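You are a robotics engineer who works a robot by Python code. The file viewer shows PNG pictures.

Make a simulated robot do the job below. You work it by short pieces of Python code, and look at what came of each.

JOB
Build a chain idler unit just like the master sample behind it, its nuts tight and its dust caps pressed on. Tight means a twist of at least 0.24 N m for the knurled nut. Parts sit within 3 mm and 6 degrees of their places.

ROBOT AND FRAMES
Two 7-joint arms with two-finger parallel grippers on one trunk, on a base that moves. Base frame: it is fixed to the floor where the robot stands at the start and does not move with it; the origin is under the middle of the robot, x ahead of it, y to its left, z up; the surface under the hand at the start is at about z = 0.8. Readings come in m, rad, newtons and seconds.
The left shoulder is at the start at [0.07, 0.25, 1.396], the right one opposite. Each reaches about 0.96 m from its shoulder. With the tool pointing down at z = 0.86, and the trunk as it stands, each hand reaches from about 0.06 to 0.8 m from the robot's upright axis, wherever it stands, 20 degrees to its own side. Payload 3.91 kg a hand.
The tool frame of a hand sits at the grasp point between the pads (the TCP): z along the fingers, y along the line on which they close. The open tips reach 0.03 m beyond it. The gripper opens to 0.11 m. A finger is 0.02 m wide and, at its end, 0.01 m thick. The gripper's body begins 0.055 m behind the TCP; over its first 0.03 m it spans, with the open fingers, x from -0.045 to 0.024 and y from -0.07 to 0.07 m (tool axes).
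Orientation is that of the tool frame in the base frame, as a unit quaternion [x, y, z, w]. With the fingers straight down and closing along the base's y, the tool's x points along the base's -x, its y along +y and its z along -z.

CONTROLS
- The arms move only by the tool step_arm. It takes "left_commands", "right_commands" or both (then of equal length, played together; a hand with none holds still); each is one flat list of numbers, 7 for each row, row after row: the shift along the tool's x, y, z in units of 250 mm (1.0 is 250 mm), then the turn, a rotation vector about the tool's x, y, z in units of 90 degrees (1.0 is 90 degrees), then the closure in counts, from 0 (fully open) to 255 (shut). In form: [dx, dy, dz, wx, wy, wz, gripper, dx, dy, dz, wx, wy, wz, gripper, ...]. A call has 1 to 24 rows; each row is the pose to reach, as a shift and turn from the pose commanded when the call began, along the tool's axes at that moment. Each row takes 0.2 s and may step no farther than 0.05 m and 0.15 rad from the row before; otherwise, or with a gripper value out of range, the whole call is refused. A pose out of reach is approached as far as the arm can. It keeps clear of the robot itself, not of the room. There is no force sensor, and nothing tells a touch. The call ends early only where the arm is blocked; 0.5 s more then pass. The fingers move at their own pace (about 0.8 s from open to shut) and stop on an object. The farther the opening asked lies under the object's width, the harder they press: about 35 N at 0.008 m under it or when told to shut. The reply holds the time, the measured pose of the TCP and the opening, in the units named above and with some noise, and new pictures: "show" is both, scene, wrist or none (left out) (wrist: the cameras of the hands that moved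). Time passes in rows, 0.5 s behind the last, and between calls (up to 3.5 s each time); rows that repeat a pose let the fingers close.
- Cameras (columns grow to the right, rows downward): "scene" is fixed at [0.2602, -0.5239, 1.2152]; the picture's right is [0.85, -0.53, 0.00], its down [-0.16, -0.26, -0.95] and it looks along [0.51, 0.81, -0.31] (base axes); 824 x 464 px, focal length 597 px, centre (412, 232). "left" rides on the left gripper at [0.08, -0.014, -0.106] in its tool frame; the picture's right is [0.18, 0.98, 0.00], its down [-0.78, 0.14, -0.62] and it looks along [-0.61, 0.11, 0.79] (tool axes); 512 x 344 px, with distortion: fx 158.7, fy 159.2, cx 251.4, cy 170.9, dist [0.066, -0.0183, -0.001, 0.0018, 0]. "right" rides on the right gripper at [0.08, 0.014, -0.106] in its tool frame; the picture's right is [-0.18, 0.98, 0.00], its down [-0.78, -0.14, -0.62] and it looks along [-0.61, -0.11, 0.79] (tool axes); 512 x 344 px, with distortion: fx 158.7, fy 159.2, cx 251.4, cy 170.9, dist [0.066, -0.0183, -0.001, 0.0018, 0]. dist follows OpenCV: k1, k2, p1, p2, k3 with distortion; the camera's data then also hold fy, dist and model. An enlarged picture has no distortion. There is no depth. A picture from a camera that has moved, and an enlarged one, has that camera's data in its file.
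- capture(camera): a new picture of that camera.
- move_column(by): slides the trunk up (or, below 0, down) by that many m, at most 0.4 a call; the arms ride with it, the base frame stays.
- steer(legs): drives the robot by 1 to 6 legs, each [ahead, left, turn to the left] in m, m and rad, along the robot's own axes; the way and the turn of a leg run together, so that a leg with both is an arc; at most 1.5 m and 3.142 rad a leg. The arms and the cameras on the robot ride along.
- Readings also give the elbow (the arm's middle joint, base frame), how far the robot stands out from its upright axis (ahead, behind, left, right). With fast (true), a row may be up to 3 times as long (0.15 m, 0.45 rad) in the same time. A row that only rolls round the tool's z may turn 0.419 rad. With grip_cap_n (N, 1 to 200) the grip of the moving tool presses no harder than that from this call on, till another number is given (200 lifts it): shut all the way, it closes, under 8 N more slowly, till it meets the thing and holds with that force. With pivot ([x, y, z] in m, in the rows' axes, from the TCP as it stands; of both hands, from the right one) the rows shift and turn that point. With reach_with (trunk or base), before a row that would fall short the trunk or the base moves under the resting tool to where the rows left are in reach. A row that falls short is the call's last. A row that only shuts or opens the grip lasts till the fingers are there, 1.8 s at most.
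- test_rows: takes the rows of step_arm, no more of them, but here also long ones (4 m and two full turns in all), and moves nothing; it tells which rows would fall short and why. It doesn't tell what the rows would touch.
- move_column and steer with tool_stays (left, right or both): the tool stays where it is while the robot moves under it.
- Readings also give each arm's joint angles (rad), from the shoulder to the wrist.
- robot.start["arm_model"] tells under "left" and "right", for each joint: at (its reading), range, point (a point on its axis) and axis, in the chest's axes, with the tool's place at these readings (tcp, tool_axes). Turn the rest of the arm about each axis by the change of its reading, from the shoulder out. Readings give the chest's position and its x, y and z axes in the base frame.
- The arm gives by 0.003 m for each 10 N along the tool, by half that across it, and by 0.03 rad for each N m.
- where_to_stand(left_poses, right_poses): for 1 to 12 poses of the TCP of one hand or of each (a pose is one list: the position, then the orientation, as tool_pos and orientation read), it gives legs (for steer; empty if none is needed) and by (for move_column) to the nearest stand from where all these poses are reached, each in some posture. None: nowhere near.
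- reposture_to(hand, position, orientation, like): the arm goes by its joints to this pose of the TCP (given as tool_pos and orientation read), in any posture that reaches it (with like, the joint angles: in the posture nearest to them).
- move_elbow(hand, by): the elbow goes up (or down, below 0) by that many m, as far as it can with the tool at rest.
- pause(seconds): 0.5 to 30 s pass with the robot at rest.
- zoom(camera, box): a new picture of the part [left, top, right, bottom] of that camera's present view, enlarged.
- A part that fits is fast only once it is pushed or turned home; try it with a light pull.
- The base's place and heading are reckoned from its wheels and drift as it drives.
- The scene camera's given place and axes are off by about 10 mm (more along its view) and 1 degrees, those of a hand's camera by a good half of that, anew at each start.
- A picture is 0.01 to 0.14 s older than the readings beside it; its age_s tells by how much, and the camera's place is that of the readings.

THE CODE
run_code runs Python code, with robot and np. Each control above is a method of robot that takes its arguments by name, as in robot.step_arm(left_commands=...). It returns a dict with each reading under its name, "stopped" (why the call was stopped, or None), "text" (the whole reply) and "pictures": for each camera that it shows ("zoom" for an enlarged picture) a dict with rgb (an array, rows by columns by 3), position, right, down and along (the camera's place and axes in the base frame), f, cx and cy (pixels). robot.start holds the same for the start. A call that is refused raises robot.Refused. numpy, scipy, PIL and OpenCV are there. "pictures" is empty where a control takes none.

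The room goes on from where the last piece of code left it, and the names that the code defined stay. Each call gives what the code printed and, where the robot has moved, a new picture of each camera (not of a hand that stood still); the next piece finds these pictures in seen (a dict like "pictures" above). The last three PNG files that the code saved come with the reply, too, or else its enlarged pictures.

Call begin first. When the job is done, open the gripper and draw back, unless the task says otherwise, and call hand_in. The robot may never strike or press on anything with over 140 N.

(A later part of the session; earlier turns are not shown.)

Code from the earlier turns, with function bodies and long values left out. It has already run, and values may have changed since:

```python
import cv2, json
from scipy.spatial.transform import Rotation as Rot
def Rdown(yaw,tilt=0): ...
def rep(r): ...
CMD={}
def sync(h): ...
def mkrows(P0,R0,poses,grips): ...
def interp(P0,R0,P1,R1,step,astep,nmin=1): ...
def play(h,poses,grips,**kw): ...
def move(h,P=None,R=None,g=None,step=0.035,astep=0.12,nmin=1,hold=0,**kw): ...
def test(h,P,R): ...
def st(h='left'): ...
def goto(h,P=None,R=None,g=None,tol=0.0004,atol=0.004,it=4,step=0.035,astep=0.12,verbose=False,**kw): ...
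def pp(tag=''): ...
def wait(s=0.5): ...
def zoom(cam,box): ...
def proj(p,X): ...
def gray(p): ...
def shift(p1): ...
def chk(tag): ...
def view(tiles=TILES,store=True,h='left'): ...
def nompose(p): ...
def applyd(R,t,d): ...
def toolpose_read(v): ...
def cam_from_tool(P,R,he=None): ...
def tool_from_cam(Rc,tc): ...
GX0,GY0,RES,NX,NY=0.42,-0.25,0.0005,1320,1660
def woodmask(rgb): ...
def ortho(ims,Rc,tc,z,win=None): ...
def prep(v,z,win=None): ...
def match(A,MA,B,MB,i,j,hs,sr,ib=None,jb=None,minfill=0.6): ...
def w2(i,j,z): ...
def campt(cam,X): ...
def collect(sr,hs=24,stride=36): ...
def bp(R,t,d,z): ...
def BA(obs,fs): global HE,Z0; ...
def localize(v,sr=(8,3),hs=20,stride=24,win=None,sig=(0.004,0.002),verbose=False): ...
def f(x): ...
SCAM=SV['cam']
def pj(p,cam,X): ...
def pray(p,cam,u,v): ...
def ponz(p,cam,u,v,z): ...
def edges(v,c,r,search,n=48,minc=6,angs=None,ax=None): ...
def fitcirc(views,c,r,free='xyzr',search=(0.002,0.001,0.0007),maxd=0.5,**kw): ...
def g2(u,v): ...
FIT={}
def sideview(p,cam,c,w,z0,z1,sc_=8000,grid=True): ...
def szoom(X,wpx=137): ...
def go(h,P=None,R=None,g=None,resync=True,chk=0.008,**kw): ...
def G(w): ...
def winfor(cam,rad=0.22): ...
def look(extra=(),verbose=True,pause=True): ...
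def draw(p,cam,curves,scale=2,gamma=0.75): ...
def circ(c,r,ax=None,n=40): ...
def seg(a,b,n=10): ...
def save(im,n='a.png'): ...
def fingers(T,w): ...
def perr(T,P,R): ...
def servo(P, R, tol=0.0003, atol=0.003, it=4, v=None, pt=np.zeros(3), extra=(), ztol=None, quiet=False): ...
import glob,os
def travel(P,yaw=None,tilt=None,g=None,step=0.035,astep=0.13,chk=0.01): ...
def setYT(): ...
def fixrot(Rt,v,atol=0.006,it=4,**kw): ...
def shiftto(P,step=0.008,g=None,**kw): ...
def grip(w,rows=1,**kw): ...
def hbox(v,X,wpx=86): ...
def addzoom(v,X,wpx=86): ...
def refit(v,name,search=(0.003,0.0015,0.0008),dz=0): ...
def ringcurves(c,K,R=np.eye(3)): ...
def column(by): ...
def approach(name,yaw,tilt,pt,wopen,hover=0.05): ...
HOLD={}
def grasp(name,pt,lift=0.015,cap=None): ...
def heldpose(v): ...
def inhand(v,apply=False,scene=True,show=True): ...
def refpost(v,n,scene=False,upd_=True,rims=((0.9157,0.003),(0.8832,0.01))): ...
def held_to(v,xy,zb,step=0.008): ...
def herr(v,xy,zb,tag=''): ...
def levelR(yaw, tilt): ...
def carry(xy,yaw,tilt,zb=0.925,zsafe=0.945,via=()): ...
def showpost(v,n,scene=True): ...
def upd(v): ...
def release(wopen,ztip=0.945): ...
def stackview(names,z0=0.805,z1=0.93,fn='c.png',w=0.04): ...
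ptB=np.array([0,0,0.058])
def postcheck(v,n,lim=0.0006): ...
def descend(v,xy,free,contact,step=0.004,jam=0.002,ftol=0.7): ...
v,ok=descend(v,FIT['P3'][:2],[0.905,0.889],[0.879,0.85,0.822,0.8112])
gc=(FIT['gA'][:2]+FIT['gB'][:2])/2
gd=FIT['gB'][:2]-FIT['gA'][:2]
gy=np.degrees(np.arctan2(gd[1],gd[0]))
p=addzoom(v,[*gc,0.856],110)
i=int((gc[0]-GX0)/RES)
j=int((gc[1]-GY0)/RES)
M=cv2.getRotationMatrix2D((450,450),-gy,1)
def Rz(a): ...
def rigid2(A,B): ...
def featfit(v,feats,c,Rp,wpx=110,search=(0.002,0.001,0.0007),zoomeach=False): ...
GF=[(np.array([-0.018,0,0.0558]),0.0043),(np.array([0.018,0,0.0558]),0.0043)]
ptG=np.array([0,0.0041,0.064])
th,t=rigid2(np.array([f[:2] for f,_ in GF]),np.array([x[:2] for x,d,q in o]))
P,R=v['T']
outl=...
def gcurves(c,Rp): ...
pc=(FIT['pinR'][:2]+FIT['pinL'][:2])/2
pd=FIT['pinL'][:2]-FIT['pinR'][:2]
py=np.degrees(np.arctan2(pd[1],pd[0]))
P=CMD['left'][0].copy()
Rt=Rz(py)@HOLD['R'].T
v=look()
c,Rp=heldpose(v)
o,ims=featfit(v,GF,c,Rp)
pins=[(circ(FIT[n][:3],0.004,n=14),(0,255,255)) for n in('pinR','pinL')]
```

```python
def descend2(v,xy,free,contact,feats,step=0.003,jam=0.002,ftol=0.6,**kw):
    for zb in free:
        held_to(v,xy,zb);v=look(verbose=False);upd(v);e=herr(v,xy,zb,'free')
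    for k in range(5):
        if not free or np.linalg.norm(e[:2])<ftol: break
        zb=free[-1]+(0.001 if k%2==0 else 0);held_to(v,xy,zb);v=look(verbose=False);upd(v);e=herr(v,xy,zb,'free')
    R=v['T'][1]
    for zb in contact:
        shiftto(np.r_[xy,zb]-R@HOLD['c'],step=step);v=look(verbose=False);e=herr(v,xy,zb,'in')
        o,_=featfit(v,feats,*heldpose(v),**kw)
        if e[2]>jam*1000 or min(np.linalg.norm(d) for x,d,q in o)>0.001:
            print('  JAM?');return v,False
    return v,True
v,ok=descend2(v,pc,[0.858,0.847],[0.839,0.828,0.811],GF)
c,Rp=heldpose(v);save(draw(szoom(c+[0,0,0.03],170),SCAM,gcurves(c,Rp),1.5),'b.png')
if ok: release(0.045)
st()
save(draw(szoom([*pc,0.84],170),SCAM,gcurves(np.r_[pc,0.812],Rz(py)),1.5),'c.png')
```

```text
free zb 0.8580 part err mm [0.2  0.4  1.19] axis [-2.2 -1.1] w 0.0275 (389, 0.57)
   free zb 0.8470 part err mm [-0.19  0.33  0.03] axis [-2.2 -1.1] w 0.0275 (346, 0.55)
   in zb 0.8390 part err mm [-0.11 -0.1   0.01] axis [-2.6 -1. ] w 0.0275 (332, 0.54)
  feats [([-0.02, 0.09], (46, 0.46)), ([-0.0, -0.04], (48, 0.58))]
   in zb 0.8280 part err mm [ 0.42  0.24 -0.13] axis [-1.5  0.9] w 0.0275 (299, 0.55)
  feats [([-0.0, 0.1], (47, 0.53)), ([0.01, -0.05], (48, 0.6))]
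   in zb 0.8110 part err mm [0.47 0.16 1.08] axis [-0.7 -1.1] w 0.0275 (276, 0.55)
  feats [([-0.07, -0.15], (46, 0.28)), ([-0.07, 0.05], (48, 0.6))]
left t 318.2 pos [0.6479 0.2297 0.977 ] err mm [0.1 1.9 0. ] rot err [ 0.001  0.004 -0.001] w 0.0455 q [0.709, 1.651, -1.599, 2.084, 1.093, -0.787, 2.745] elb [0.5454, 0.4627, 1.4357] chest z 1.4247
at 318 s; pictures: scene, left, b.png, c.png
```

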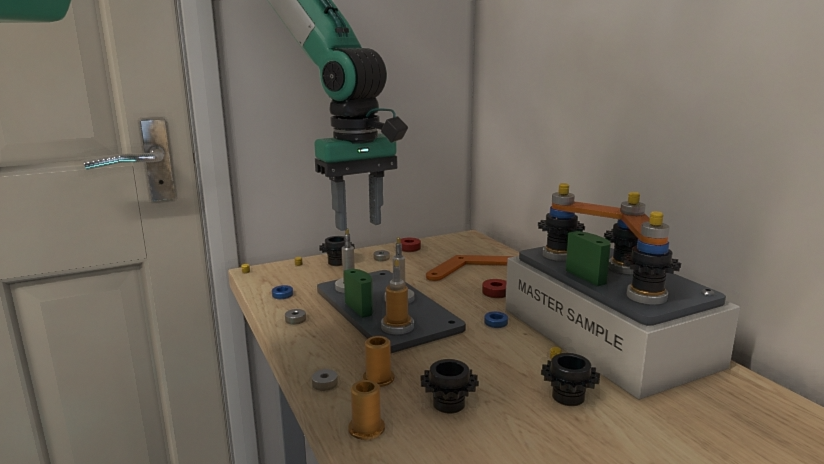

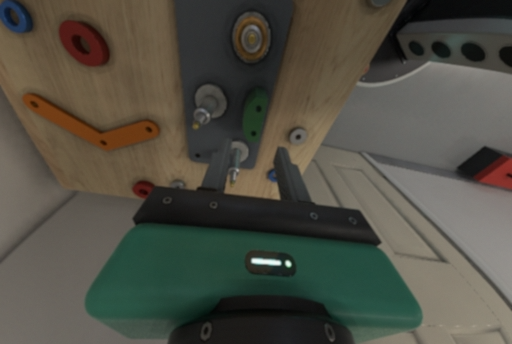

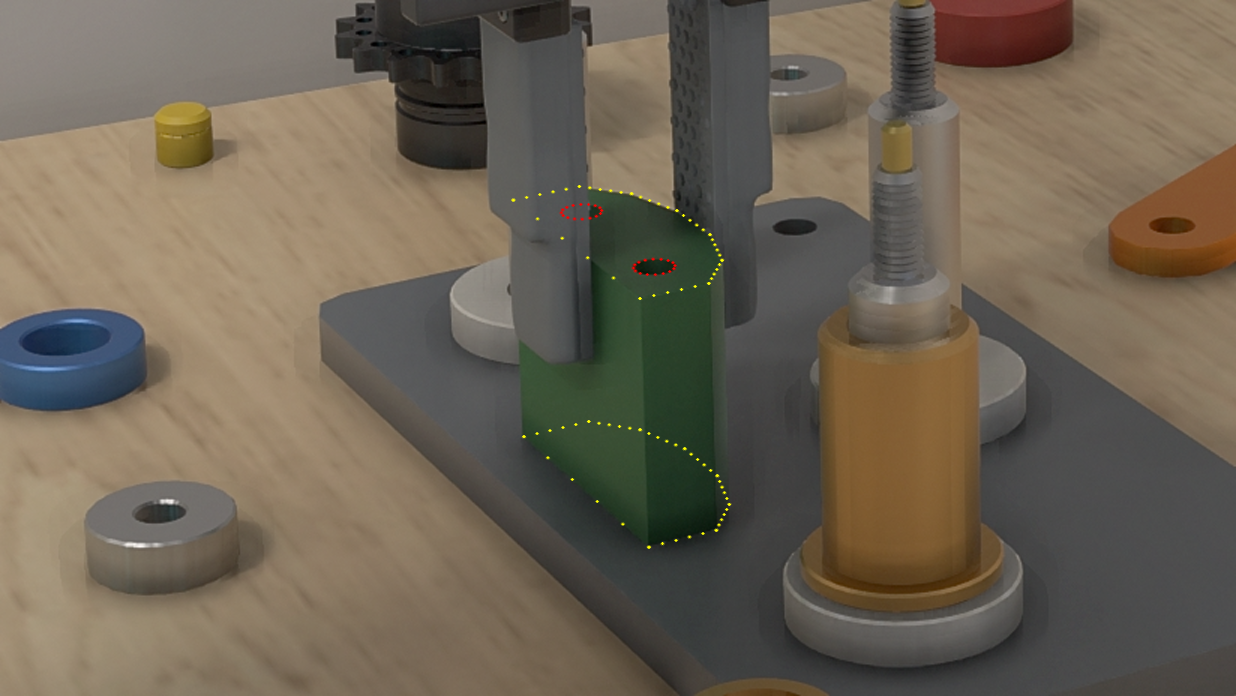

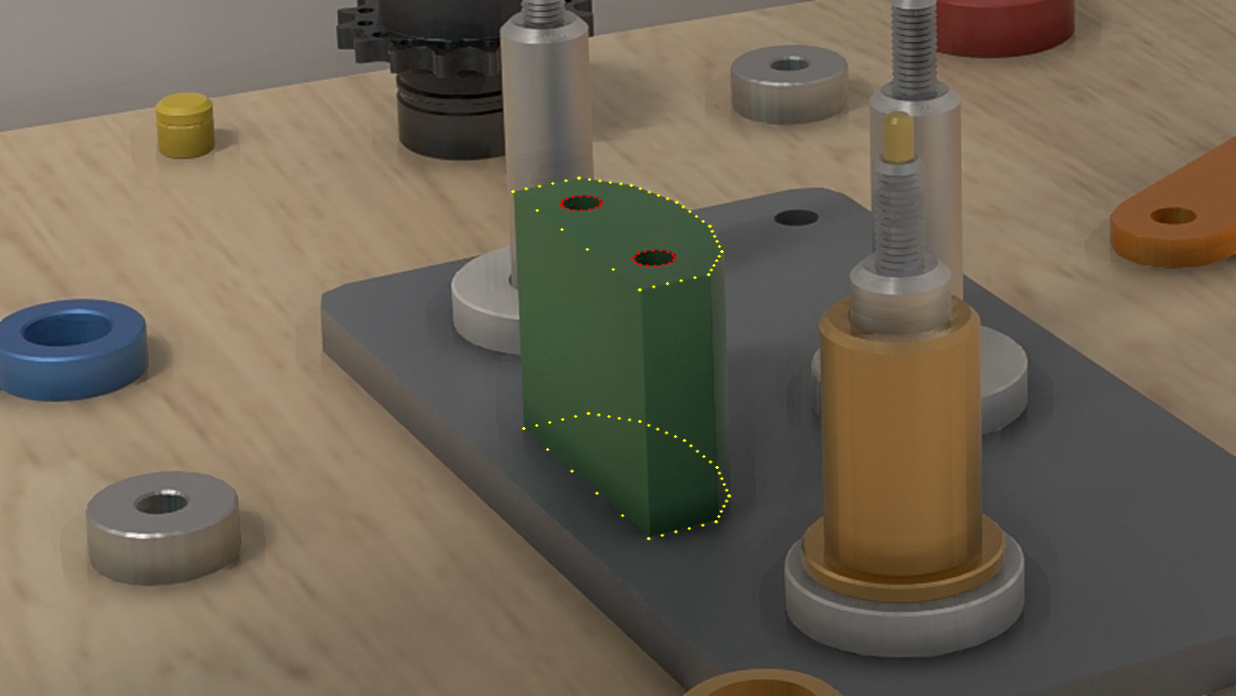

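```python
travel([0.65,0.18,0.99],-5,0,g=G(0.05));st()
column(0.05)
def do_ring(name,post,pt,yawpick,yawplace,wopen,free,contact,hover=0.06,via=(),zhigh=0.985):
    travel([*FIT[name][:2],zhigh],yawpick,0,g=G(wopen))
    v=approach(name,yawpick,0,pt,wopen,hover=hover)
    v=grasp(name,pt);st()
    os.replace('b.png','c.png')
    v=carry(FIT[post][:2],yawplace,0,via=via);postcheck(v,post)
    v,ok=descend(v,FIT[post][:2],free,contact);showpost(v,post)
    if ok: release(wopen)
    st();return v,ok
v,ok=do_ring('bush2','P3',ptB,-5,-5,0.05,[0.905,0.889],[0.879,0.86,0.84,0.8212])
```

```text
left t 321.3 pos [0.6509 0.181  0.988 ] err mm [ 0.4  0.4 -0.8] rot err [-0.001  0.001  0.001] w 0.0507 q [0.667, 1.587, -1.475, 2.135, 1.072, -0.901, 1.23] elb [0.5586, 0.4517, 1.4159] chest z 1.4247
column None [0.1328, -0.0431, 1.4758] [0.5732, 0.441, 1.4372]
  look (579, 0.61, array([0.11, 0.16, 0.04, 0.04, 0.04, 0.03]), array([ 1.9,  0.2, -0.3,  0.6,  0.6,  0.3])) T [0.5785 0.0525 0.9189] w 0.0507
  refit bush2 [([-0.01, -0.03], (96, 0.98))]
  refit bush2 [([0.04, 0.03], (96, 0.96))]
  at grasp e [ 0.35 -0.5   0.53] (322, 0.76)
  at grasp e [-0.52  0.24  0.84]
  at grasp e [ 0.39 -0.25 -0.22]
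  refit bush2 [([0.04, -0.02], (96, 0.99))]
  refit bush2 [([-0.19, -0.22], (96, 0.98))]
  width 0.0297 hold c [ 0.1007 -0.1311 57.3029] vs [ 0.  0. 58.]
  in hand: shift [([-0.04, 0.01], (48, 1.0))] axis [-1.1  0.3] w 0.0297
left t 335.7 pos [0.5796 0.0522 0.8715] err mm [ 1.1 -0.5 -0.5] rot err [-0.005 -0.    -0.001] w 0.0297 q [0.506, 1.049, -1.532, 1.874, 0.674, -0.956, 1.616] elb [0.6013, 0.3468, 1.2893] chest z 1.4761
    zb 0.9450 part err mm [ 1.41 -1.05 -1.59] axis [-0.6  0.5] w 0.0297 (621, 0.63)
  in hand: shift [([-0.08, 0.01], (48, 1.0))] axis [-0.6  0.5] w 0.0297
    zb 0.9250 part err mm [-1.03  0.83  2.18] axis [-0.4  0.3] w 0.0297 (586, 0.64)
  post P3 [([-0.05, 0.07], (45, 0.64)), ([-0.02, -0.07], (74, 0.69))]
   free zb 0.9050 part err mm [-0.72 -0.06 -0.47] axis [-0.3  0.3] w 0.0297 (543, 0.62)
   free zb 0.8890 part err mm [ 1.11 -1.55  0.49] axis [-0.3  0.5] w 0.0297 (501, 0.61)
   free zb 0.8900 part err mm [-0.17  0.21 -0.29] axis [-0.4  0.3] w 0.0297 (508, 0.66)
   in zb 0.8790 part err mm [ 0.29  0.16 -0.39] axis [-0.3  0.4] w 0.0297 (482, 0.64)
  in hand: shift [([-0.03, 0.03], (48, 1.0))] axis [-0.3  0.4] w 0.0297
   in zb 0.8600 part err mm [-0.12  0.16 -0.4 ] axis [-3.2  1.9] w 0.0298 (417, 0.68)
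  in hand: shift [([-0.07, 0.01], (48, 1.0))] axis [-3.2  1.9] w 0.0298
   in zb 0.8400 part err mm [-0.03  0.23  0.45] axis [-0.8  2. ] w 0.0298 (358, 0.65)
  in hand: shift [([-0.06, 0.01], (43, 0.93))] axis [-0.8  2. ] w 0.0298
   in zb 0.8212 part err mm [-0.09  0.31  0.66] axis [-0.5  1. ] w 0.0297 (265, 0.67)
  in hand: shift [([1.02, 0.29], (33, 0.3))] axis [-0.5  1. ] w 0.0297
left t 357.1 pos [0.7141 0.2238 0.9773] err mm [-1.7  0.2  0.3] rot err [-0.001  0.002  0.001] w 0.0496 q [0.572, 1.494, -1.429, 1.824, 1.204, -0.773, 0.988] elb [0.5754, 0.4392, 1.44] chest z 1.4785
at 357 s; pictures: scene, right, left, c.png, a.png, b.png
```

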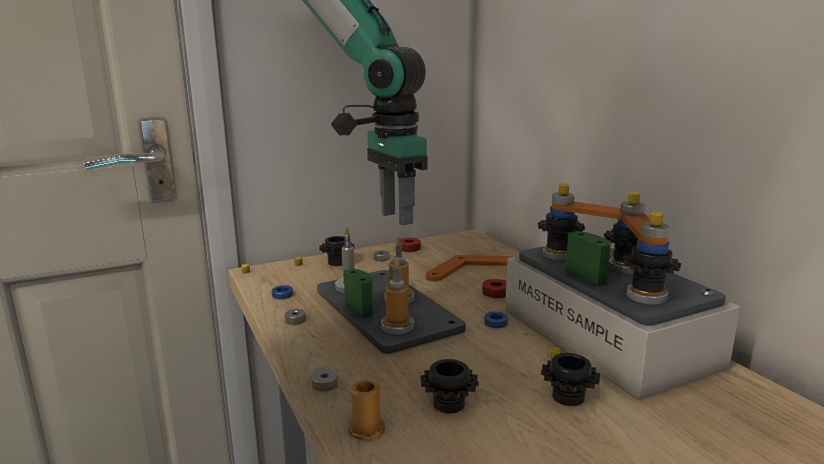

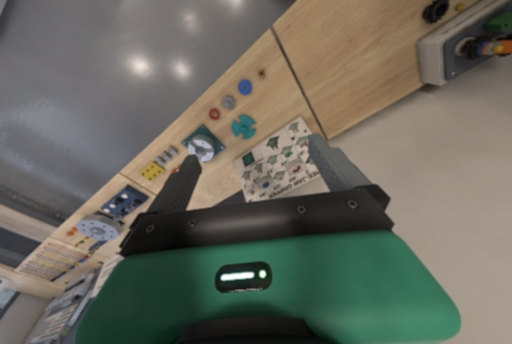

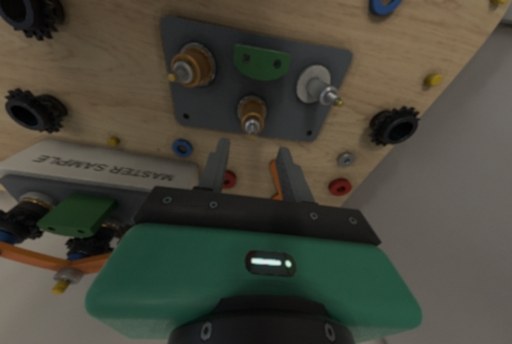

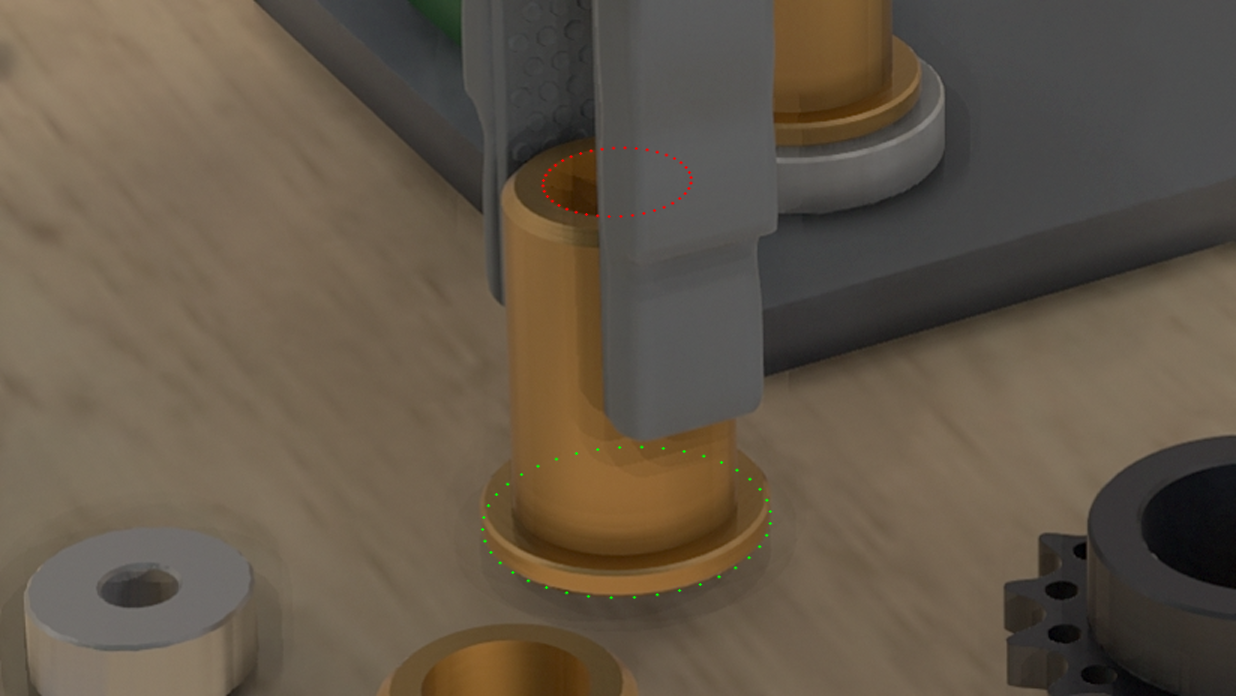

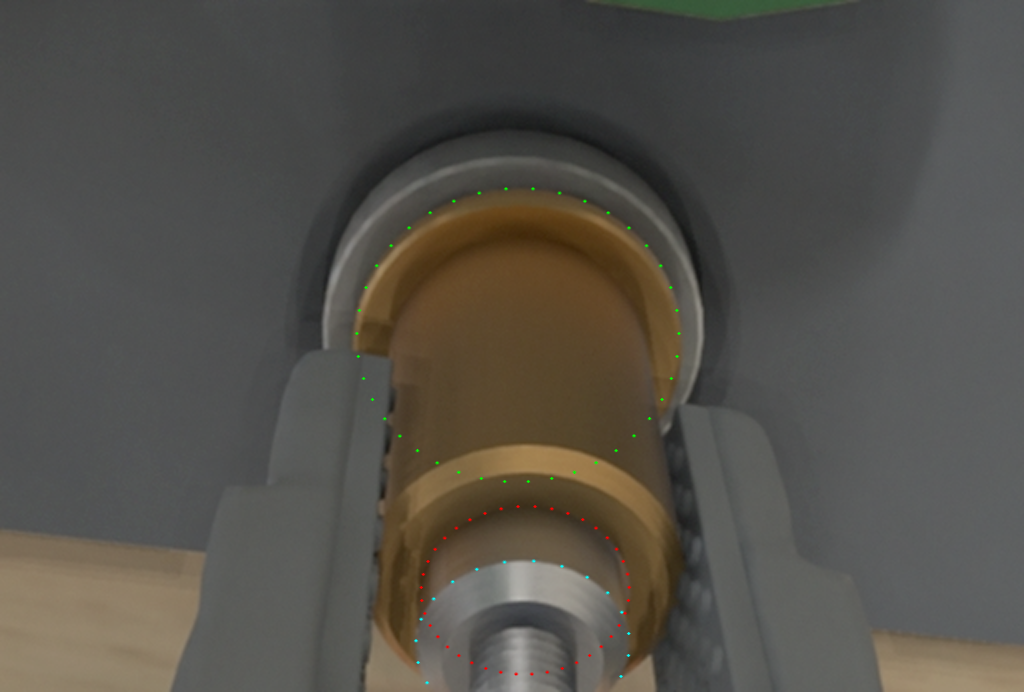

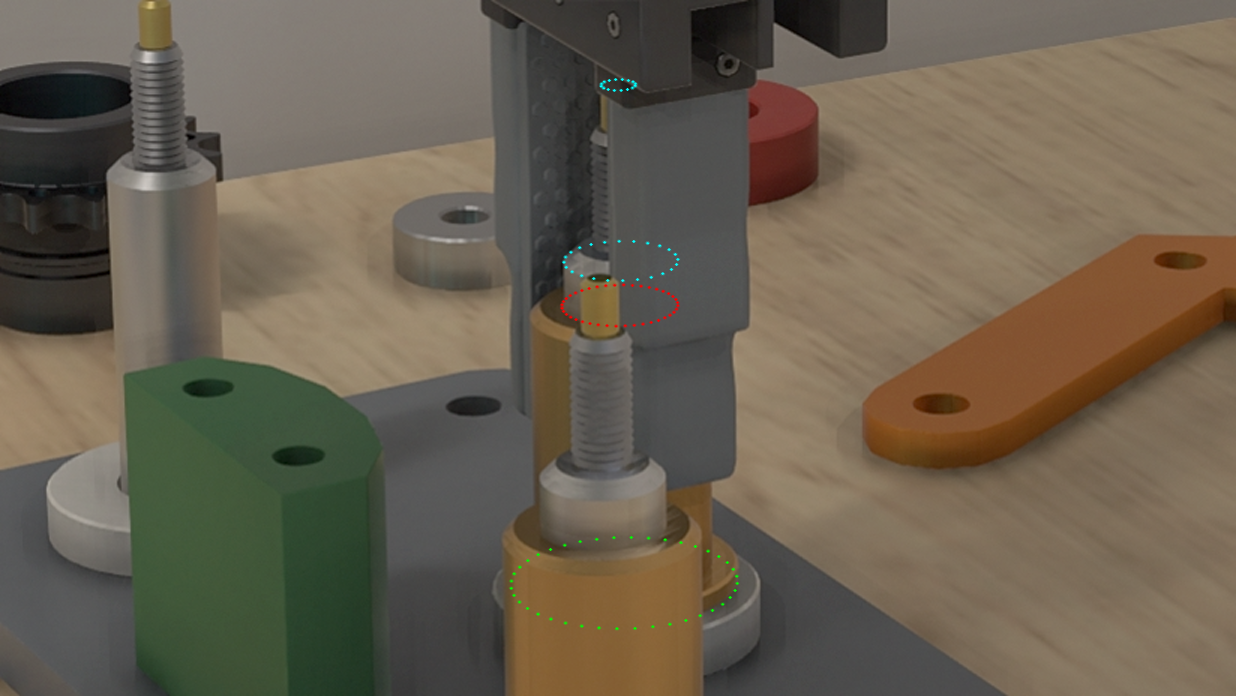

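```python
v,ok=do_ring('bush1','P2',ptB,-5,-5,0.046,[0.905,0.889],[0.879,0.86,0.84,0.8212],via=[(0.62,0.08,-5)],zhigh=0.975)
```

```text
look (398, 0.74, array([0.18, 0.34, 0.09, 0.07, 0.07, 0.07]), array([-1.6,  0.4, -1.3,  0.5,  1.3, -0. ])) T [ 0.5158 -0.0293  0.9181] w 0.0455
  refit bush1 [([0.07, 0.12], (96, 1.0))]
  refit bush1 [([-0.03, 0.02], (96, 0.96))]
  at grasp e [ 0.05 -0.2   0.89] (289, 0.75)
  at grasp e [0.43 0.58 0.27]
  refit bush1 [([0.01, -0.04], (94, 0.9))]
  refit bush1 [([-0.22, 0.54], (92, 0.87))]
  width 0.0306 hold c [ 0.3482 -0.0239 58.727 ] vs [ 0.  0. 58.]
  in hand: shift [([-0.0, -0.04], (45, 0.87))] axis [-1.  2.] w 0.0306
left t 369.4 pos [ 0.5145 -0.0279  0.8727] err mm [-1.1 -0.3 -0.2] rot err [-0.003 -0.005 -0.002] w 0.0306 q [0.51, 0.859, -1.553, 1.915, 0.576, -1.134, 1.789] elb [0.5981, 0.2913, 1.2347] chest z 1.4755
    zb 0.9450 part err mm [ 0.75  1.79 -1.01] axis [ 0.1 -2.5] w 0.0306 (569, 0.67)
  in hand: shift [([-0.07, -0.04], (48, 1.0))] axis [ 0.1 -2.5] w 0.0306
    zb 0.9250 part err mm [-0.85 -1.37  1.55] axis [ 0.4 -2.5] w 0.0306 (535, 0.63)
  post P2 [([0.21, 0.29], (44, 0.61)), ([-0.07, -0.0], (84, 0.67))]
   free zb 0.9050 part err mm [ 0.41 -0.18  0.07] axis [ 0.6 -2.4] w 0.0306 (500, 0.62)
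   free zb 0.8890 part err mm [-0.72 -0.39  0.45] axis [ 0.6 -2.5] w 0.0306 (460, 0.61)
   free zb 0.8900 part err mm [-0.11  0.36  0.65] axis [ 0.4 -2.4] w 0.0306 (457, 0.61)
   in zb 0.8790 part err mm [ 0.06 -0.29 -0.37] axis [ 0.9 -3. ] w 0.0306 (415, 0.61)
  in hand: shift [([-0.07, -0.04], (48, 1.0))] axis [ 0.9 -3. ] w 0.0306
   in zb 0.8600 part err mm [ 0.01 -0.21 -0.08] axis [-0.6 -4.9] w 0.0306 (344, 0.58)
  in hand: shift [([-0.07, -0.03], (48, 0.98))] axis [-0.6 -4.9] w 0.0306
   in zb 0.8400 part err mm [ 0.04 -0.25  0.19] axis [ 0.5 -2.8] w 0.0306 (285, 0.64)
  in hand: shift [([-0.08, -0.04], (44, 0.84))] axis [ 0.5 -2.8] w 0.0306
   in zb 0.8212 part err mm [ 0.05 -0.27  0.55] axis [ 0.5 -3. ] w 0.0306 (253, 0.61)
  in hand: shift [([0.48, -0.18], (41, 0.34))] axis [ 0.5 -3. ] w 0.0306
left t 392.3 pos [0.6706 0.31   0.9787] err mm [ 0.1 -0.7  1.7] rot err [ 0.001  0.001 -0.   ] w 0.0455 q [0.548, 1.649, -1.587, 1.859, 1.225, -0.567, 0.908] elb [0.5472, 0.4613, 1.4843] chest z 1.474
at 392 s; pictures: scene, left, c.png, a.png, b.png
```

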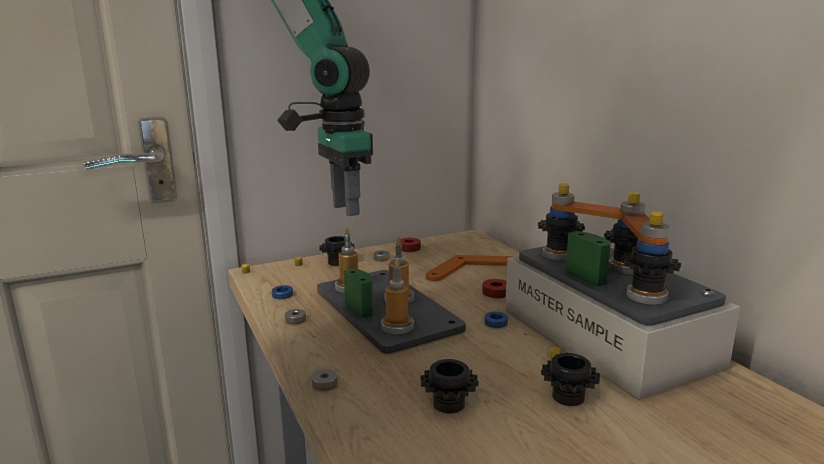

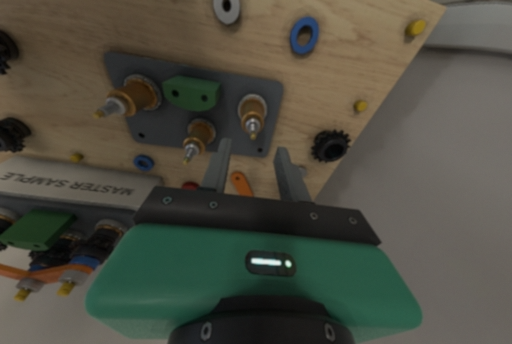

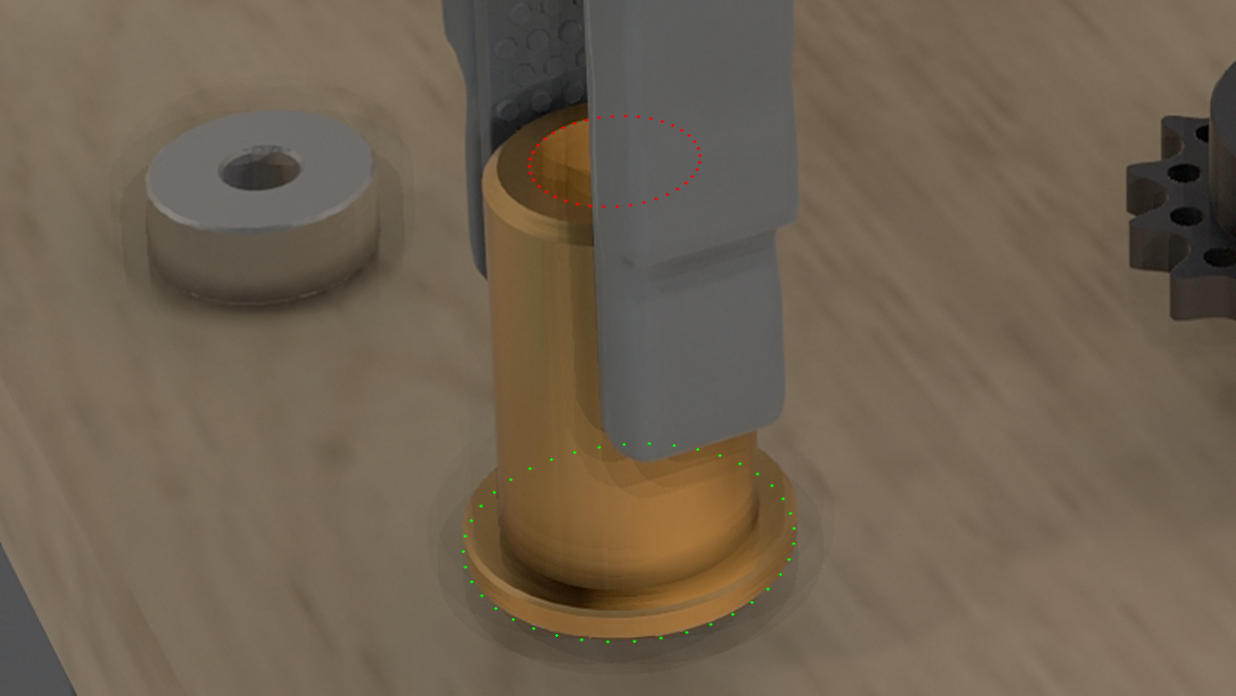

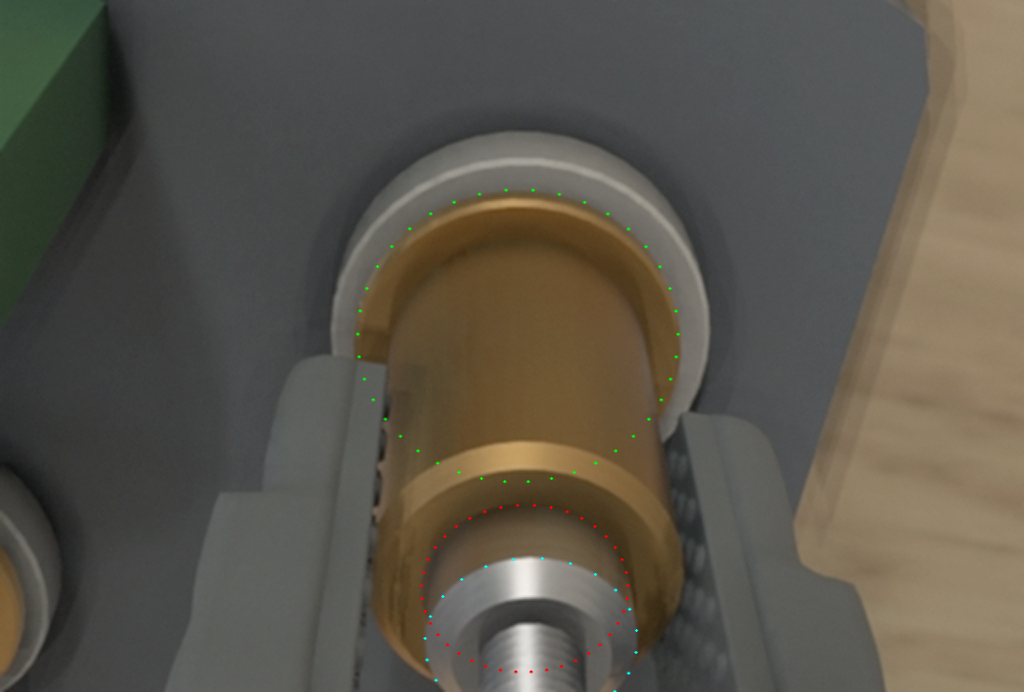

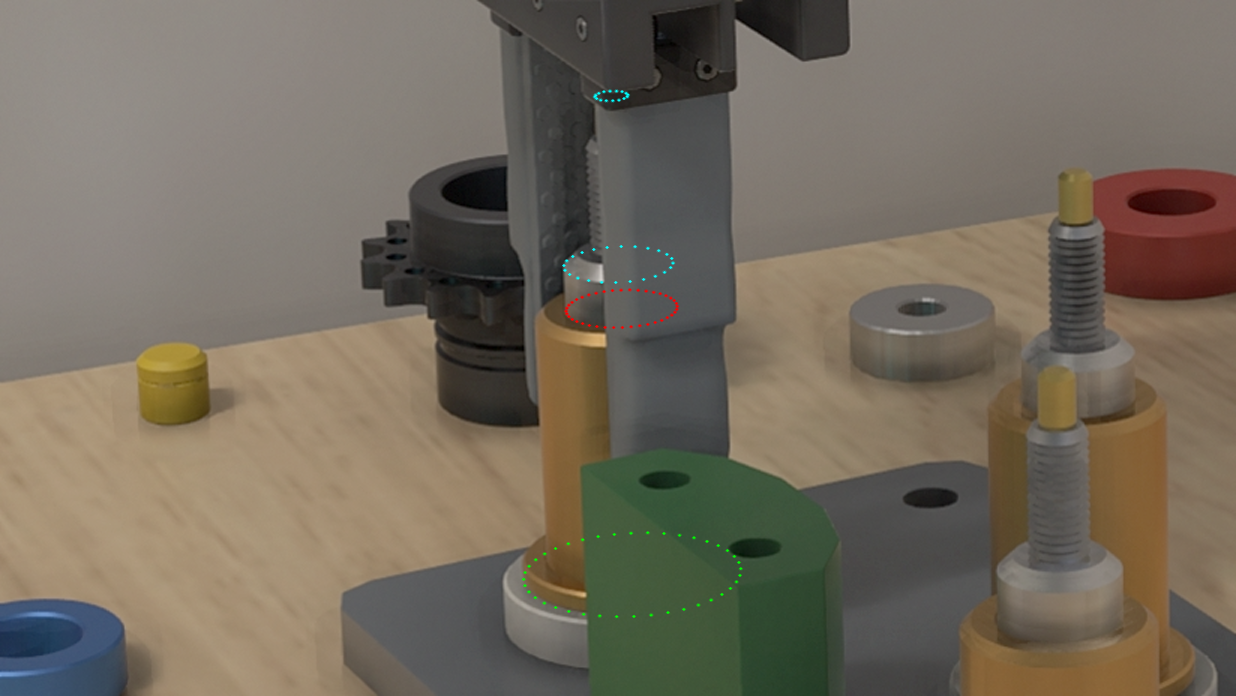

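```python
ptS=np.array([0,0,0.0668])
column(-0.06)
v,ok=do_ring('spr3','P2',ptS,-5,-5,0.059,[0.895,0.879],[0.869,0.85,0.835,0.8242],hover=0.05)
```

```text
column None [0.1328, -0.0434, 1.4155] [0.5183, 0.4726, 1.4665]
  look (260, 0.51, array([0.21, 0.31, 0.16, 0.07, 0.08, 0.06]), array([-0.9,  0.9,  2.3,  0.2,  0.1,  0.9])) T [0.7208 0.4565 0.9156] w 0.0585
  refit spr3 [([0.05, 0.21], (77, 0.57))]
  refit spr3 [([-0.06, 0.02], (86, 0.5))]
  at grasp e [-0.58  0.96  0.16] (169, 0.64)
  at grasp e [-0.43  0.98  0.25]
  at grasp e [-0.31 -0.6   0.01]
  refit spr3 [([0.01, -0.02], (92, 0.53))]
  refit spr3 [([0.42, -1.23], (81, 0.65))]
  width 0.0448 hold c [-0.4943 -0.3165 66.818 ] vs [ 0.   0.  66.8]
  in hand: shift [([0.01, 0.01], (40, 0.62))] axis [ 0.2 -0.8] w 0.0448
left t 405.3 pos [0.7207 0.4579 0.8801] err mm [ 0.5  0.6 -1.4] rot err [ 0.007  0.004 -0.003] w 0.0448 q [0.543, 1.588, -1.723, 1.391, 2.004, -0.435, 0.023] elb [0.5533, 0.4573, 1.4034] chest z 1.4155
  rot err [-3.9 -6.3  2.3]
    zb 0.9450 part err mm [ 1.21 -0.48 -1.64] axis [ 2.7 -0.6] w 0.0448 (583, 0.62)
  in hand: shift [([-0.06, 0.0], (44, 0.57))] axis [ 2.7 -0.6] w 0.0448
    zb 0.9250 part err mm [-0.74  0.21 -0.04] axis [ 2.7 -0.6] w 0.0448 (546, 0.64)
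  post P2 [([-0.06, -0.15], (61, 0.48)), ([-0.08, 0.05], (89, 0.74))]
   free zb 0.8950 part err mm [-0.29  0.19  0.72] axis [ 3.  -0.4] w 0.0448 (500, 0.62)
   free zb 0.8790 part err mm [0.21 0.39 0.27] axis [ 3.  -0.5] w 0.0448 (440, 0.61)
   in zb 0.8690 part err mm [-0.01 -1.32 -0.02] axis [ 3.  -0.4] w 0.0448 (411, 0.59)
  in hand: shift [([-0.08, 0.01], (41, 0.56))] axis [ 3.  -0.4] w 0.0448
   in zb 0.8500 part err mm [-0.28 -0.59 -0.61] axis [ 2.9 -0.5] w 0.0448 (346, 0.62)
  in hand: shift [([-0.13, 0.06], (42, 0.52))] axis [ 2.9 -0.5] w 0.0448
   in zb 0.8350 part err mm [-0.23 -0.51 -0.25] axis [ 3.  -0.5] w 0.0448 (300, 0.59)
  in hand: shift [([-0.12, 0.03], (44, 0.52))] axis [ 3.  -0.5] w 0.0448
   in zb 0.8242 part err mm [-0.04 -0.83  1.7 ] axis [ 1.4 -0.2] w 0.0448 (289, 0.6)
  in hand: shift [([-0.09, 0.16], (35, 0.37))] axis [ 1.4 -0.2] w 0.0448
left t 424.7 pos [0.6696 0.311  0.9771] err mm [-0.5  0.2  0.1] rot err [0.    0.001 0.001] w 0.0589 q [0.52, 1.773, -1.484, 1.972, 1.307, -0.635, 0.848] elb [0.5257, 0.4708, 1.4721] chest z 1.4161
at 425 s; pictures: scene, right, left, c.png, a.png, b.png
```

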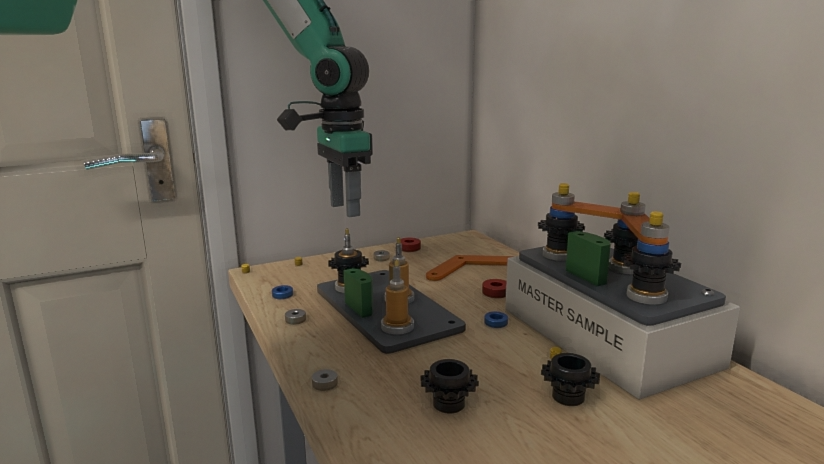

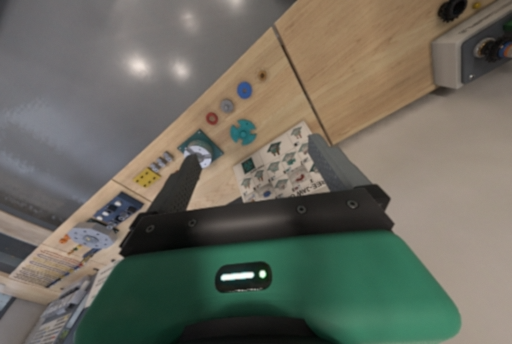

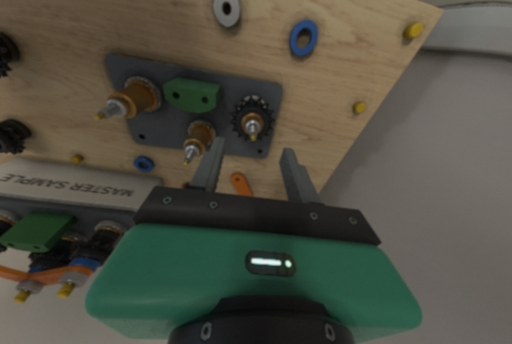

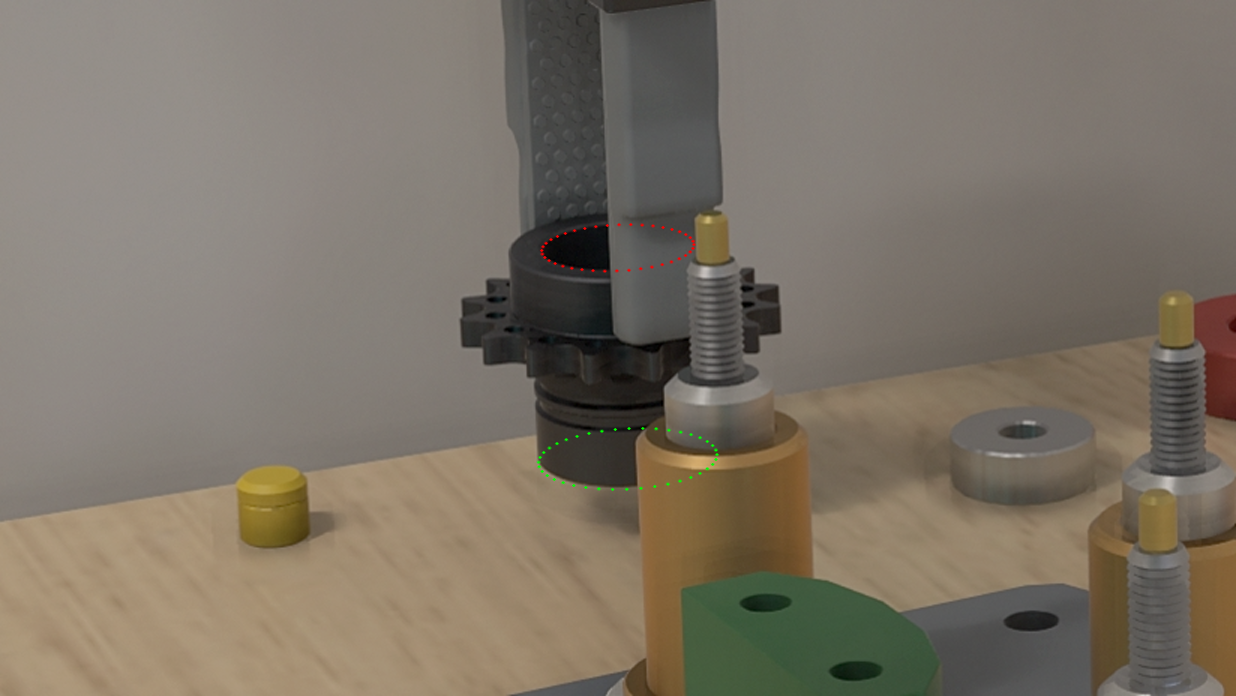

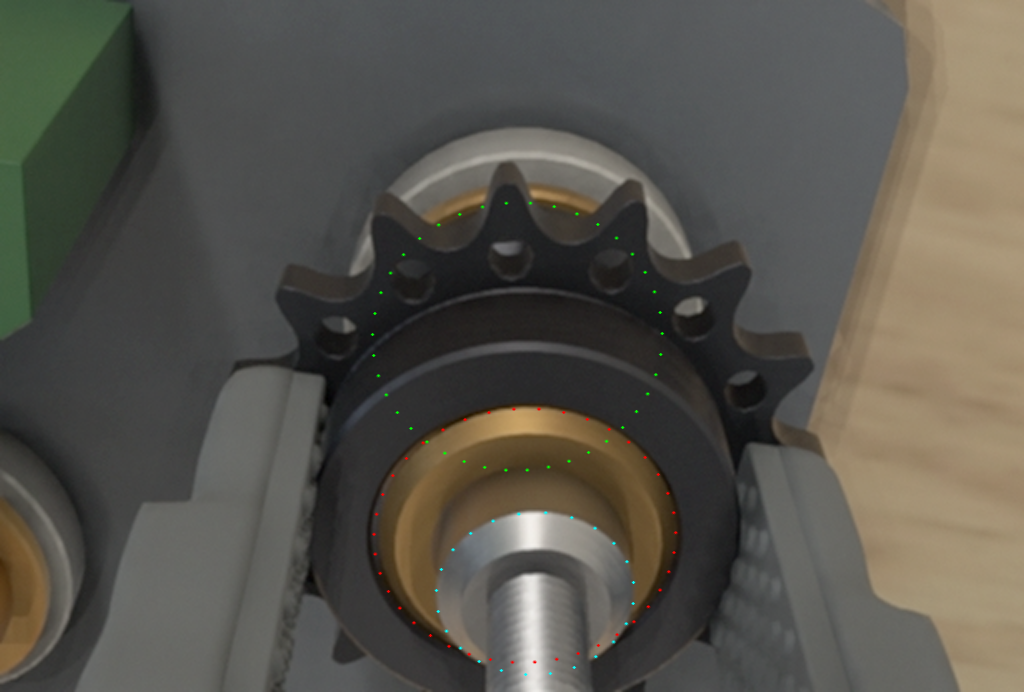

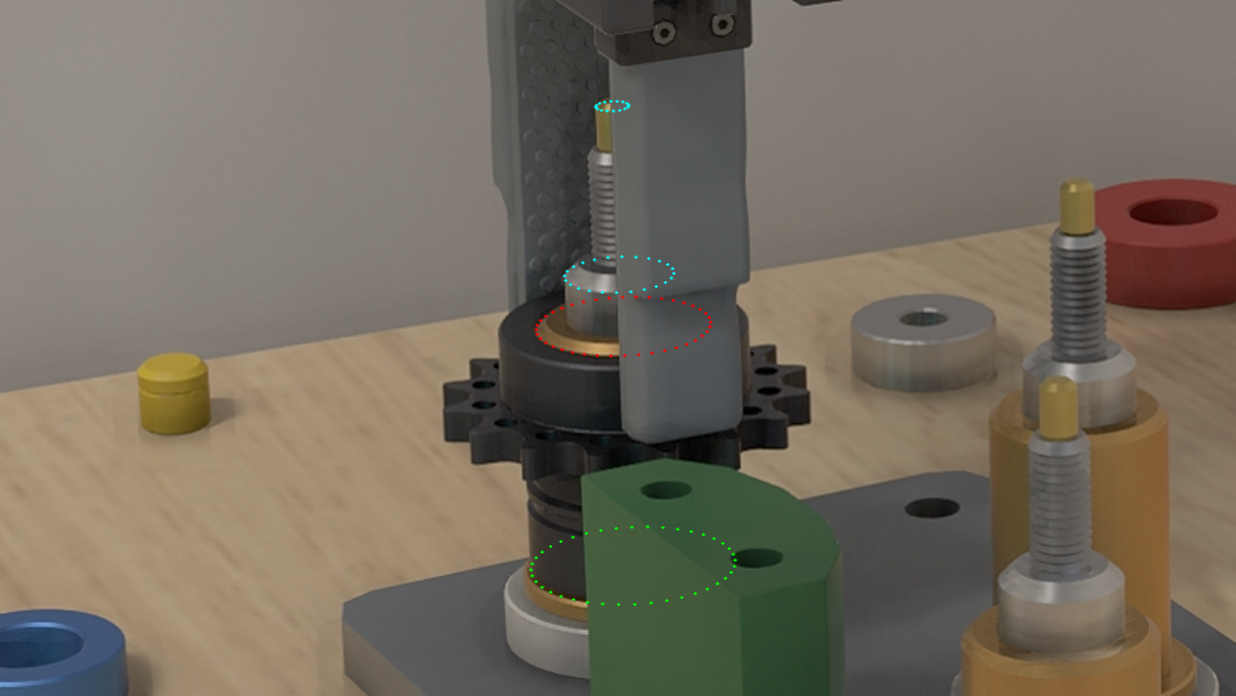

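```python
v,ok=do_ring('spr2','P3',ptS,-7,-5,0.059,[0.895,0.879],[0.869,0.85,0.835,0.825],hover=0.05,via=[(0.71,0.05,-5)])
```

```text
look (321, 0.63, array([0.19, 0.36, 0.08, 0.08, 0.06, 0.05]), array([-0.7, -0.9,  0.8, -1.2,  1.6,  1. ])) T [ 0.7452 -0.1121  0.9166] w 0.0589
  refit spr2 [([-0.09, -0.04], (80, 0.51))]
  refit spr2 [([0.08, -0.04], (86, 0.57))]
  at grasp e [-0.14  0.44 -1.07] (256, 0.67)
  at grasp e [-0.2   0.32  0.07]
  refit spr2 [([0.04, -0.06], (92, 0.59))]
  refit spr2 [([-0.04, -0.03], (89, 0.62))]
  width 0.0448 hold c [-0.4363 -0.3202 66.9564] vs [ 0.   0.  66.8]
  in hand: shift [([0.01, 0.05], (42, 0.64))] axis [ 1.2 -0.4] w 0.0448
left t 437.3 pos [ 0.748  -0.1124  0.8818] err mm [ 0.8 -1.8 -0.2] rot err [ 0.001  0.002 -0.002] w 0.0448 q [0.799, 0.77, -1.34, 1.508, 1.033, -1.225, 1.236] elb [0.6531, 0.2232, 1.2094] chest z 1.4154
    zb 0.9450 part err mm [-0.14 -0.15  0.63] axis [0.1 3. ] w 0.0448 (648, 0.6)
  in hand: shift [([-0.09, 0.1], (42, 0.5))] axis [0.1 3. ] w 0.0448
    zb 0.9250 part err mm [-0.38 -0.31  0.52] axis [0.3 2.9] w 0.0448 (600, 0.61)
  post P3 [([0.0, 0.05], (73, 0.53)), ([-0.05, -0.04], (86, 0.6))]
   free zb 0.8950 part err mm [-0.7  -0.98  0.48] axis [0.2 3. ] w 0.0448 (534, 0.61)
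   free zb 0.8790 part err mm [-0.04  0.11 -0.79] axis [0.2 2.8] w 0.0448 (487, 0.62)
   in zb 0.8690 part err mm [-0.19 -0.68 -0.14] axis [0.5 2.9] w 0.0448 (459, 0.61)
  in hand: shift [([0.01, 0.06], (41, 0.49))] axis [0.5 2.9] w 0.0448
   in zb 0.8500 part err mm [-0.2  -0.06  0.38] axis [0.6 2.9] w 0.0448 (406, 0.65)
  in hand: shift [([-0.21, 0.15], (42, 0.55))] axis [0.6 2.9] w 0.0448
   in zb 0.8350 part err mm [ 0.1  -0.87 -0.34] axis [0.7 3. ] w 0.0448 (366, 0.61)
  in hand: shift [([-0.07, 0.04], (45, 0.53))] axis [0.7 3. ] w 0.0448
   in zb 0.8250 part err mm [0.71 0.25 0.89] axis [-0.2  0.8] w 0.0448 (332, 0.61)
  in hand: shift [([-0.31, 0.05], (35, 0.57))] axis [-0.2  0.8] w 0.0448
left t 458.2 pos [0.7144 0.2233 0.9774] err mm [-0.9 -0.5  0.4] rot err [ 0.002 -0.001  0.002] w 0.059 q [0.553, 1.604, -1.311, 1.944, 1.271, -0.866, 0.963] elb [0.5569, 0.4548, 1.4142] chest z 1.4167
at 458 s; pictures: scene, left, c.png, a.png, b.png
```

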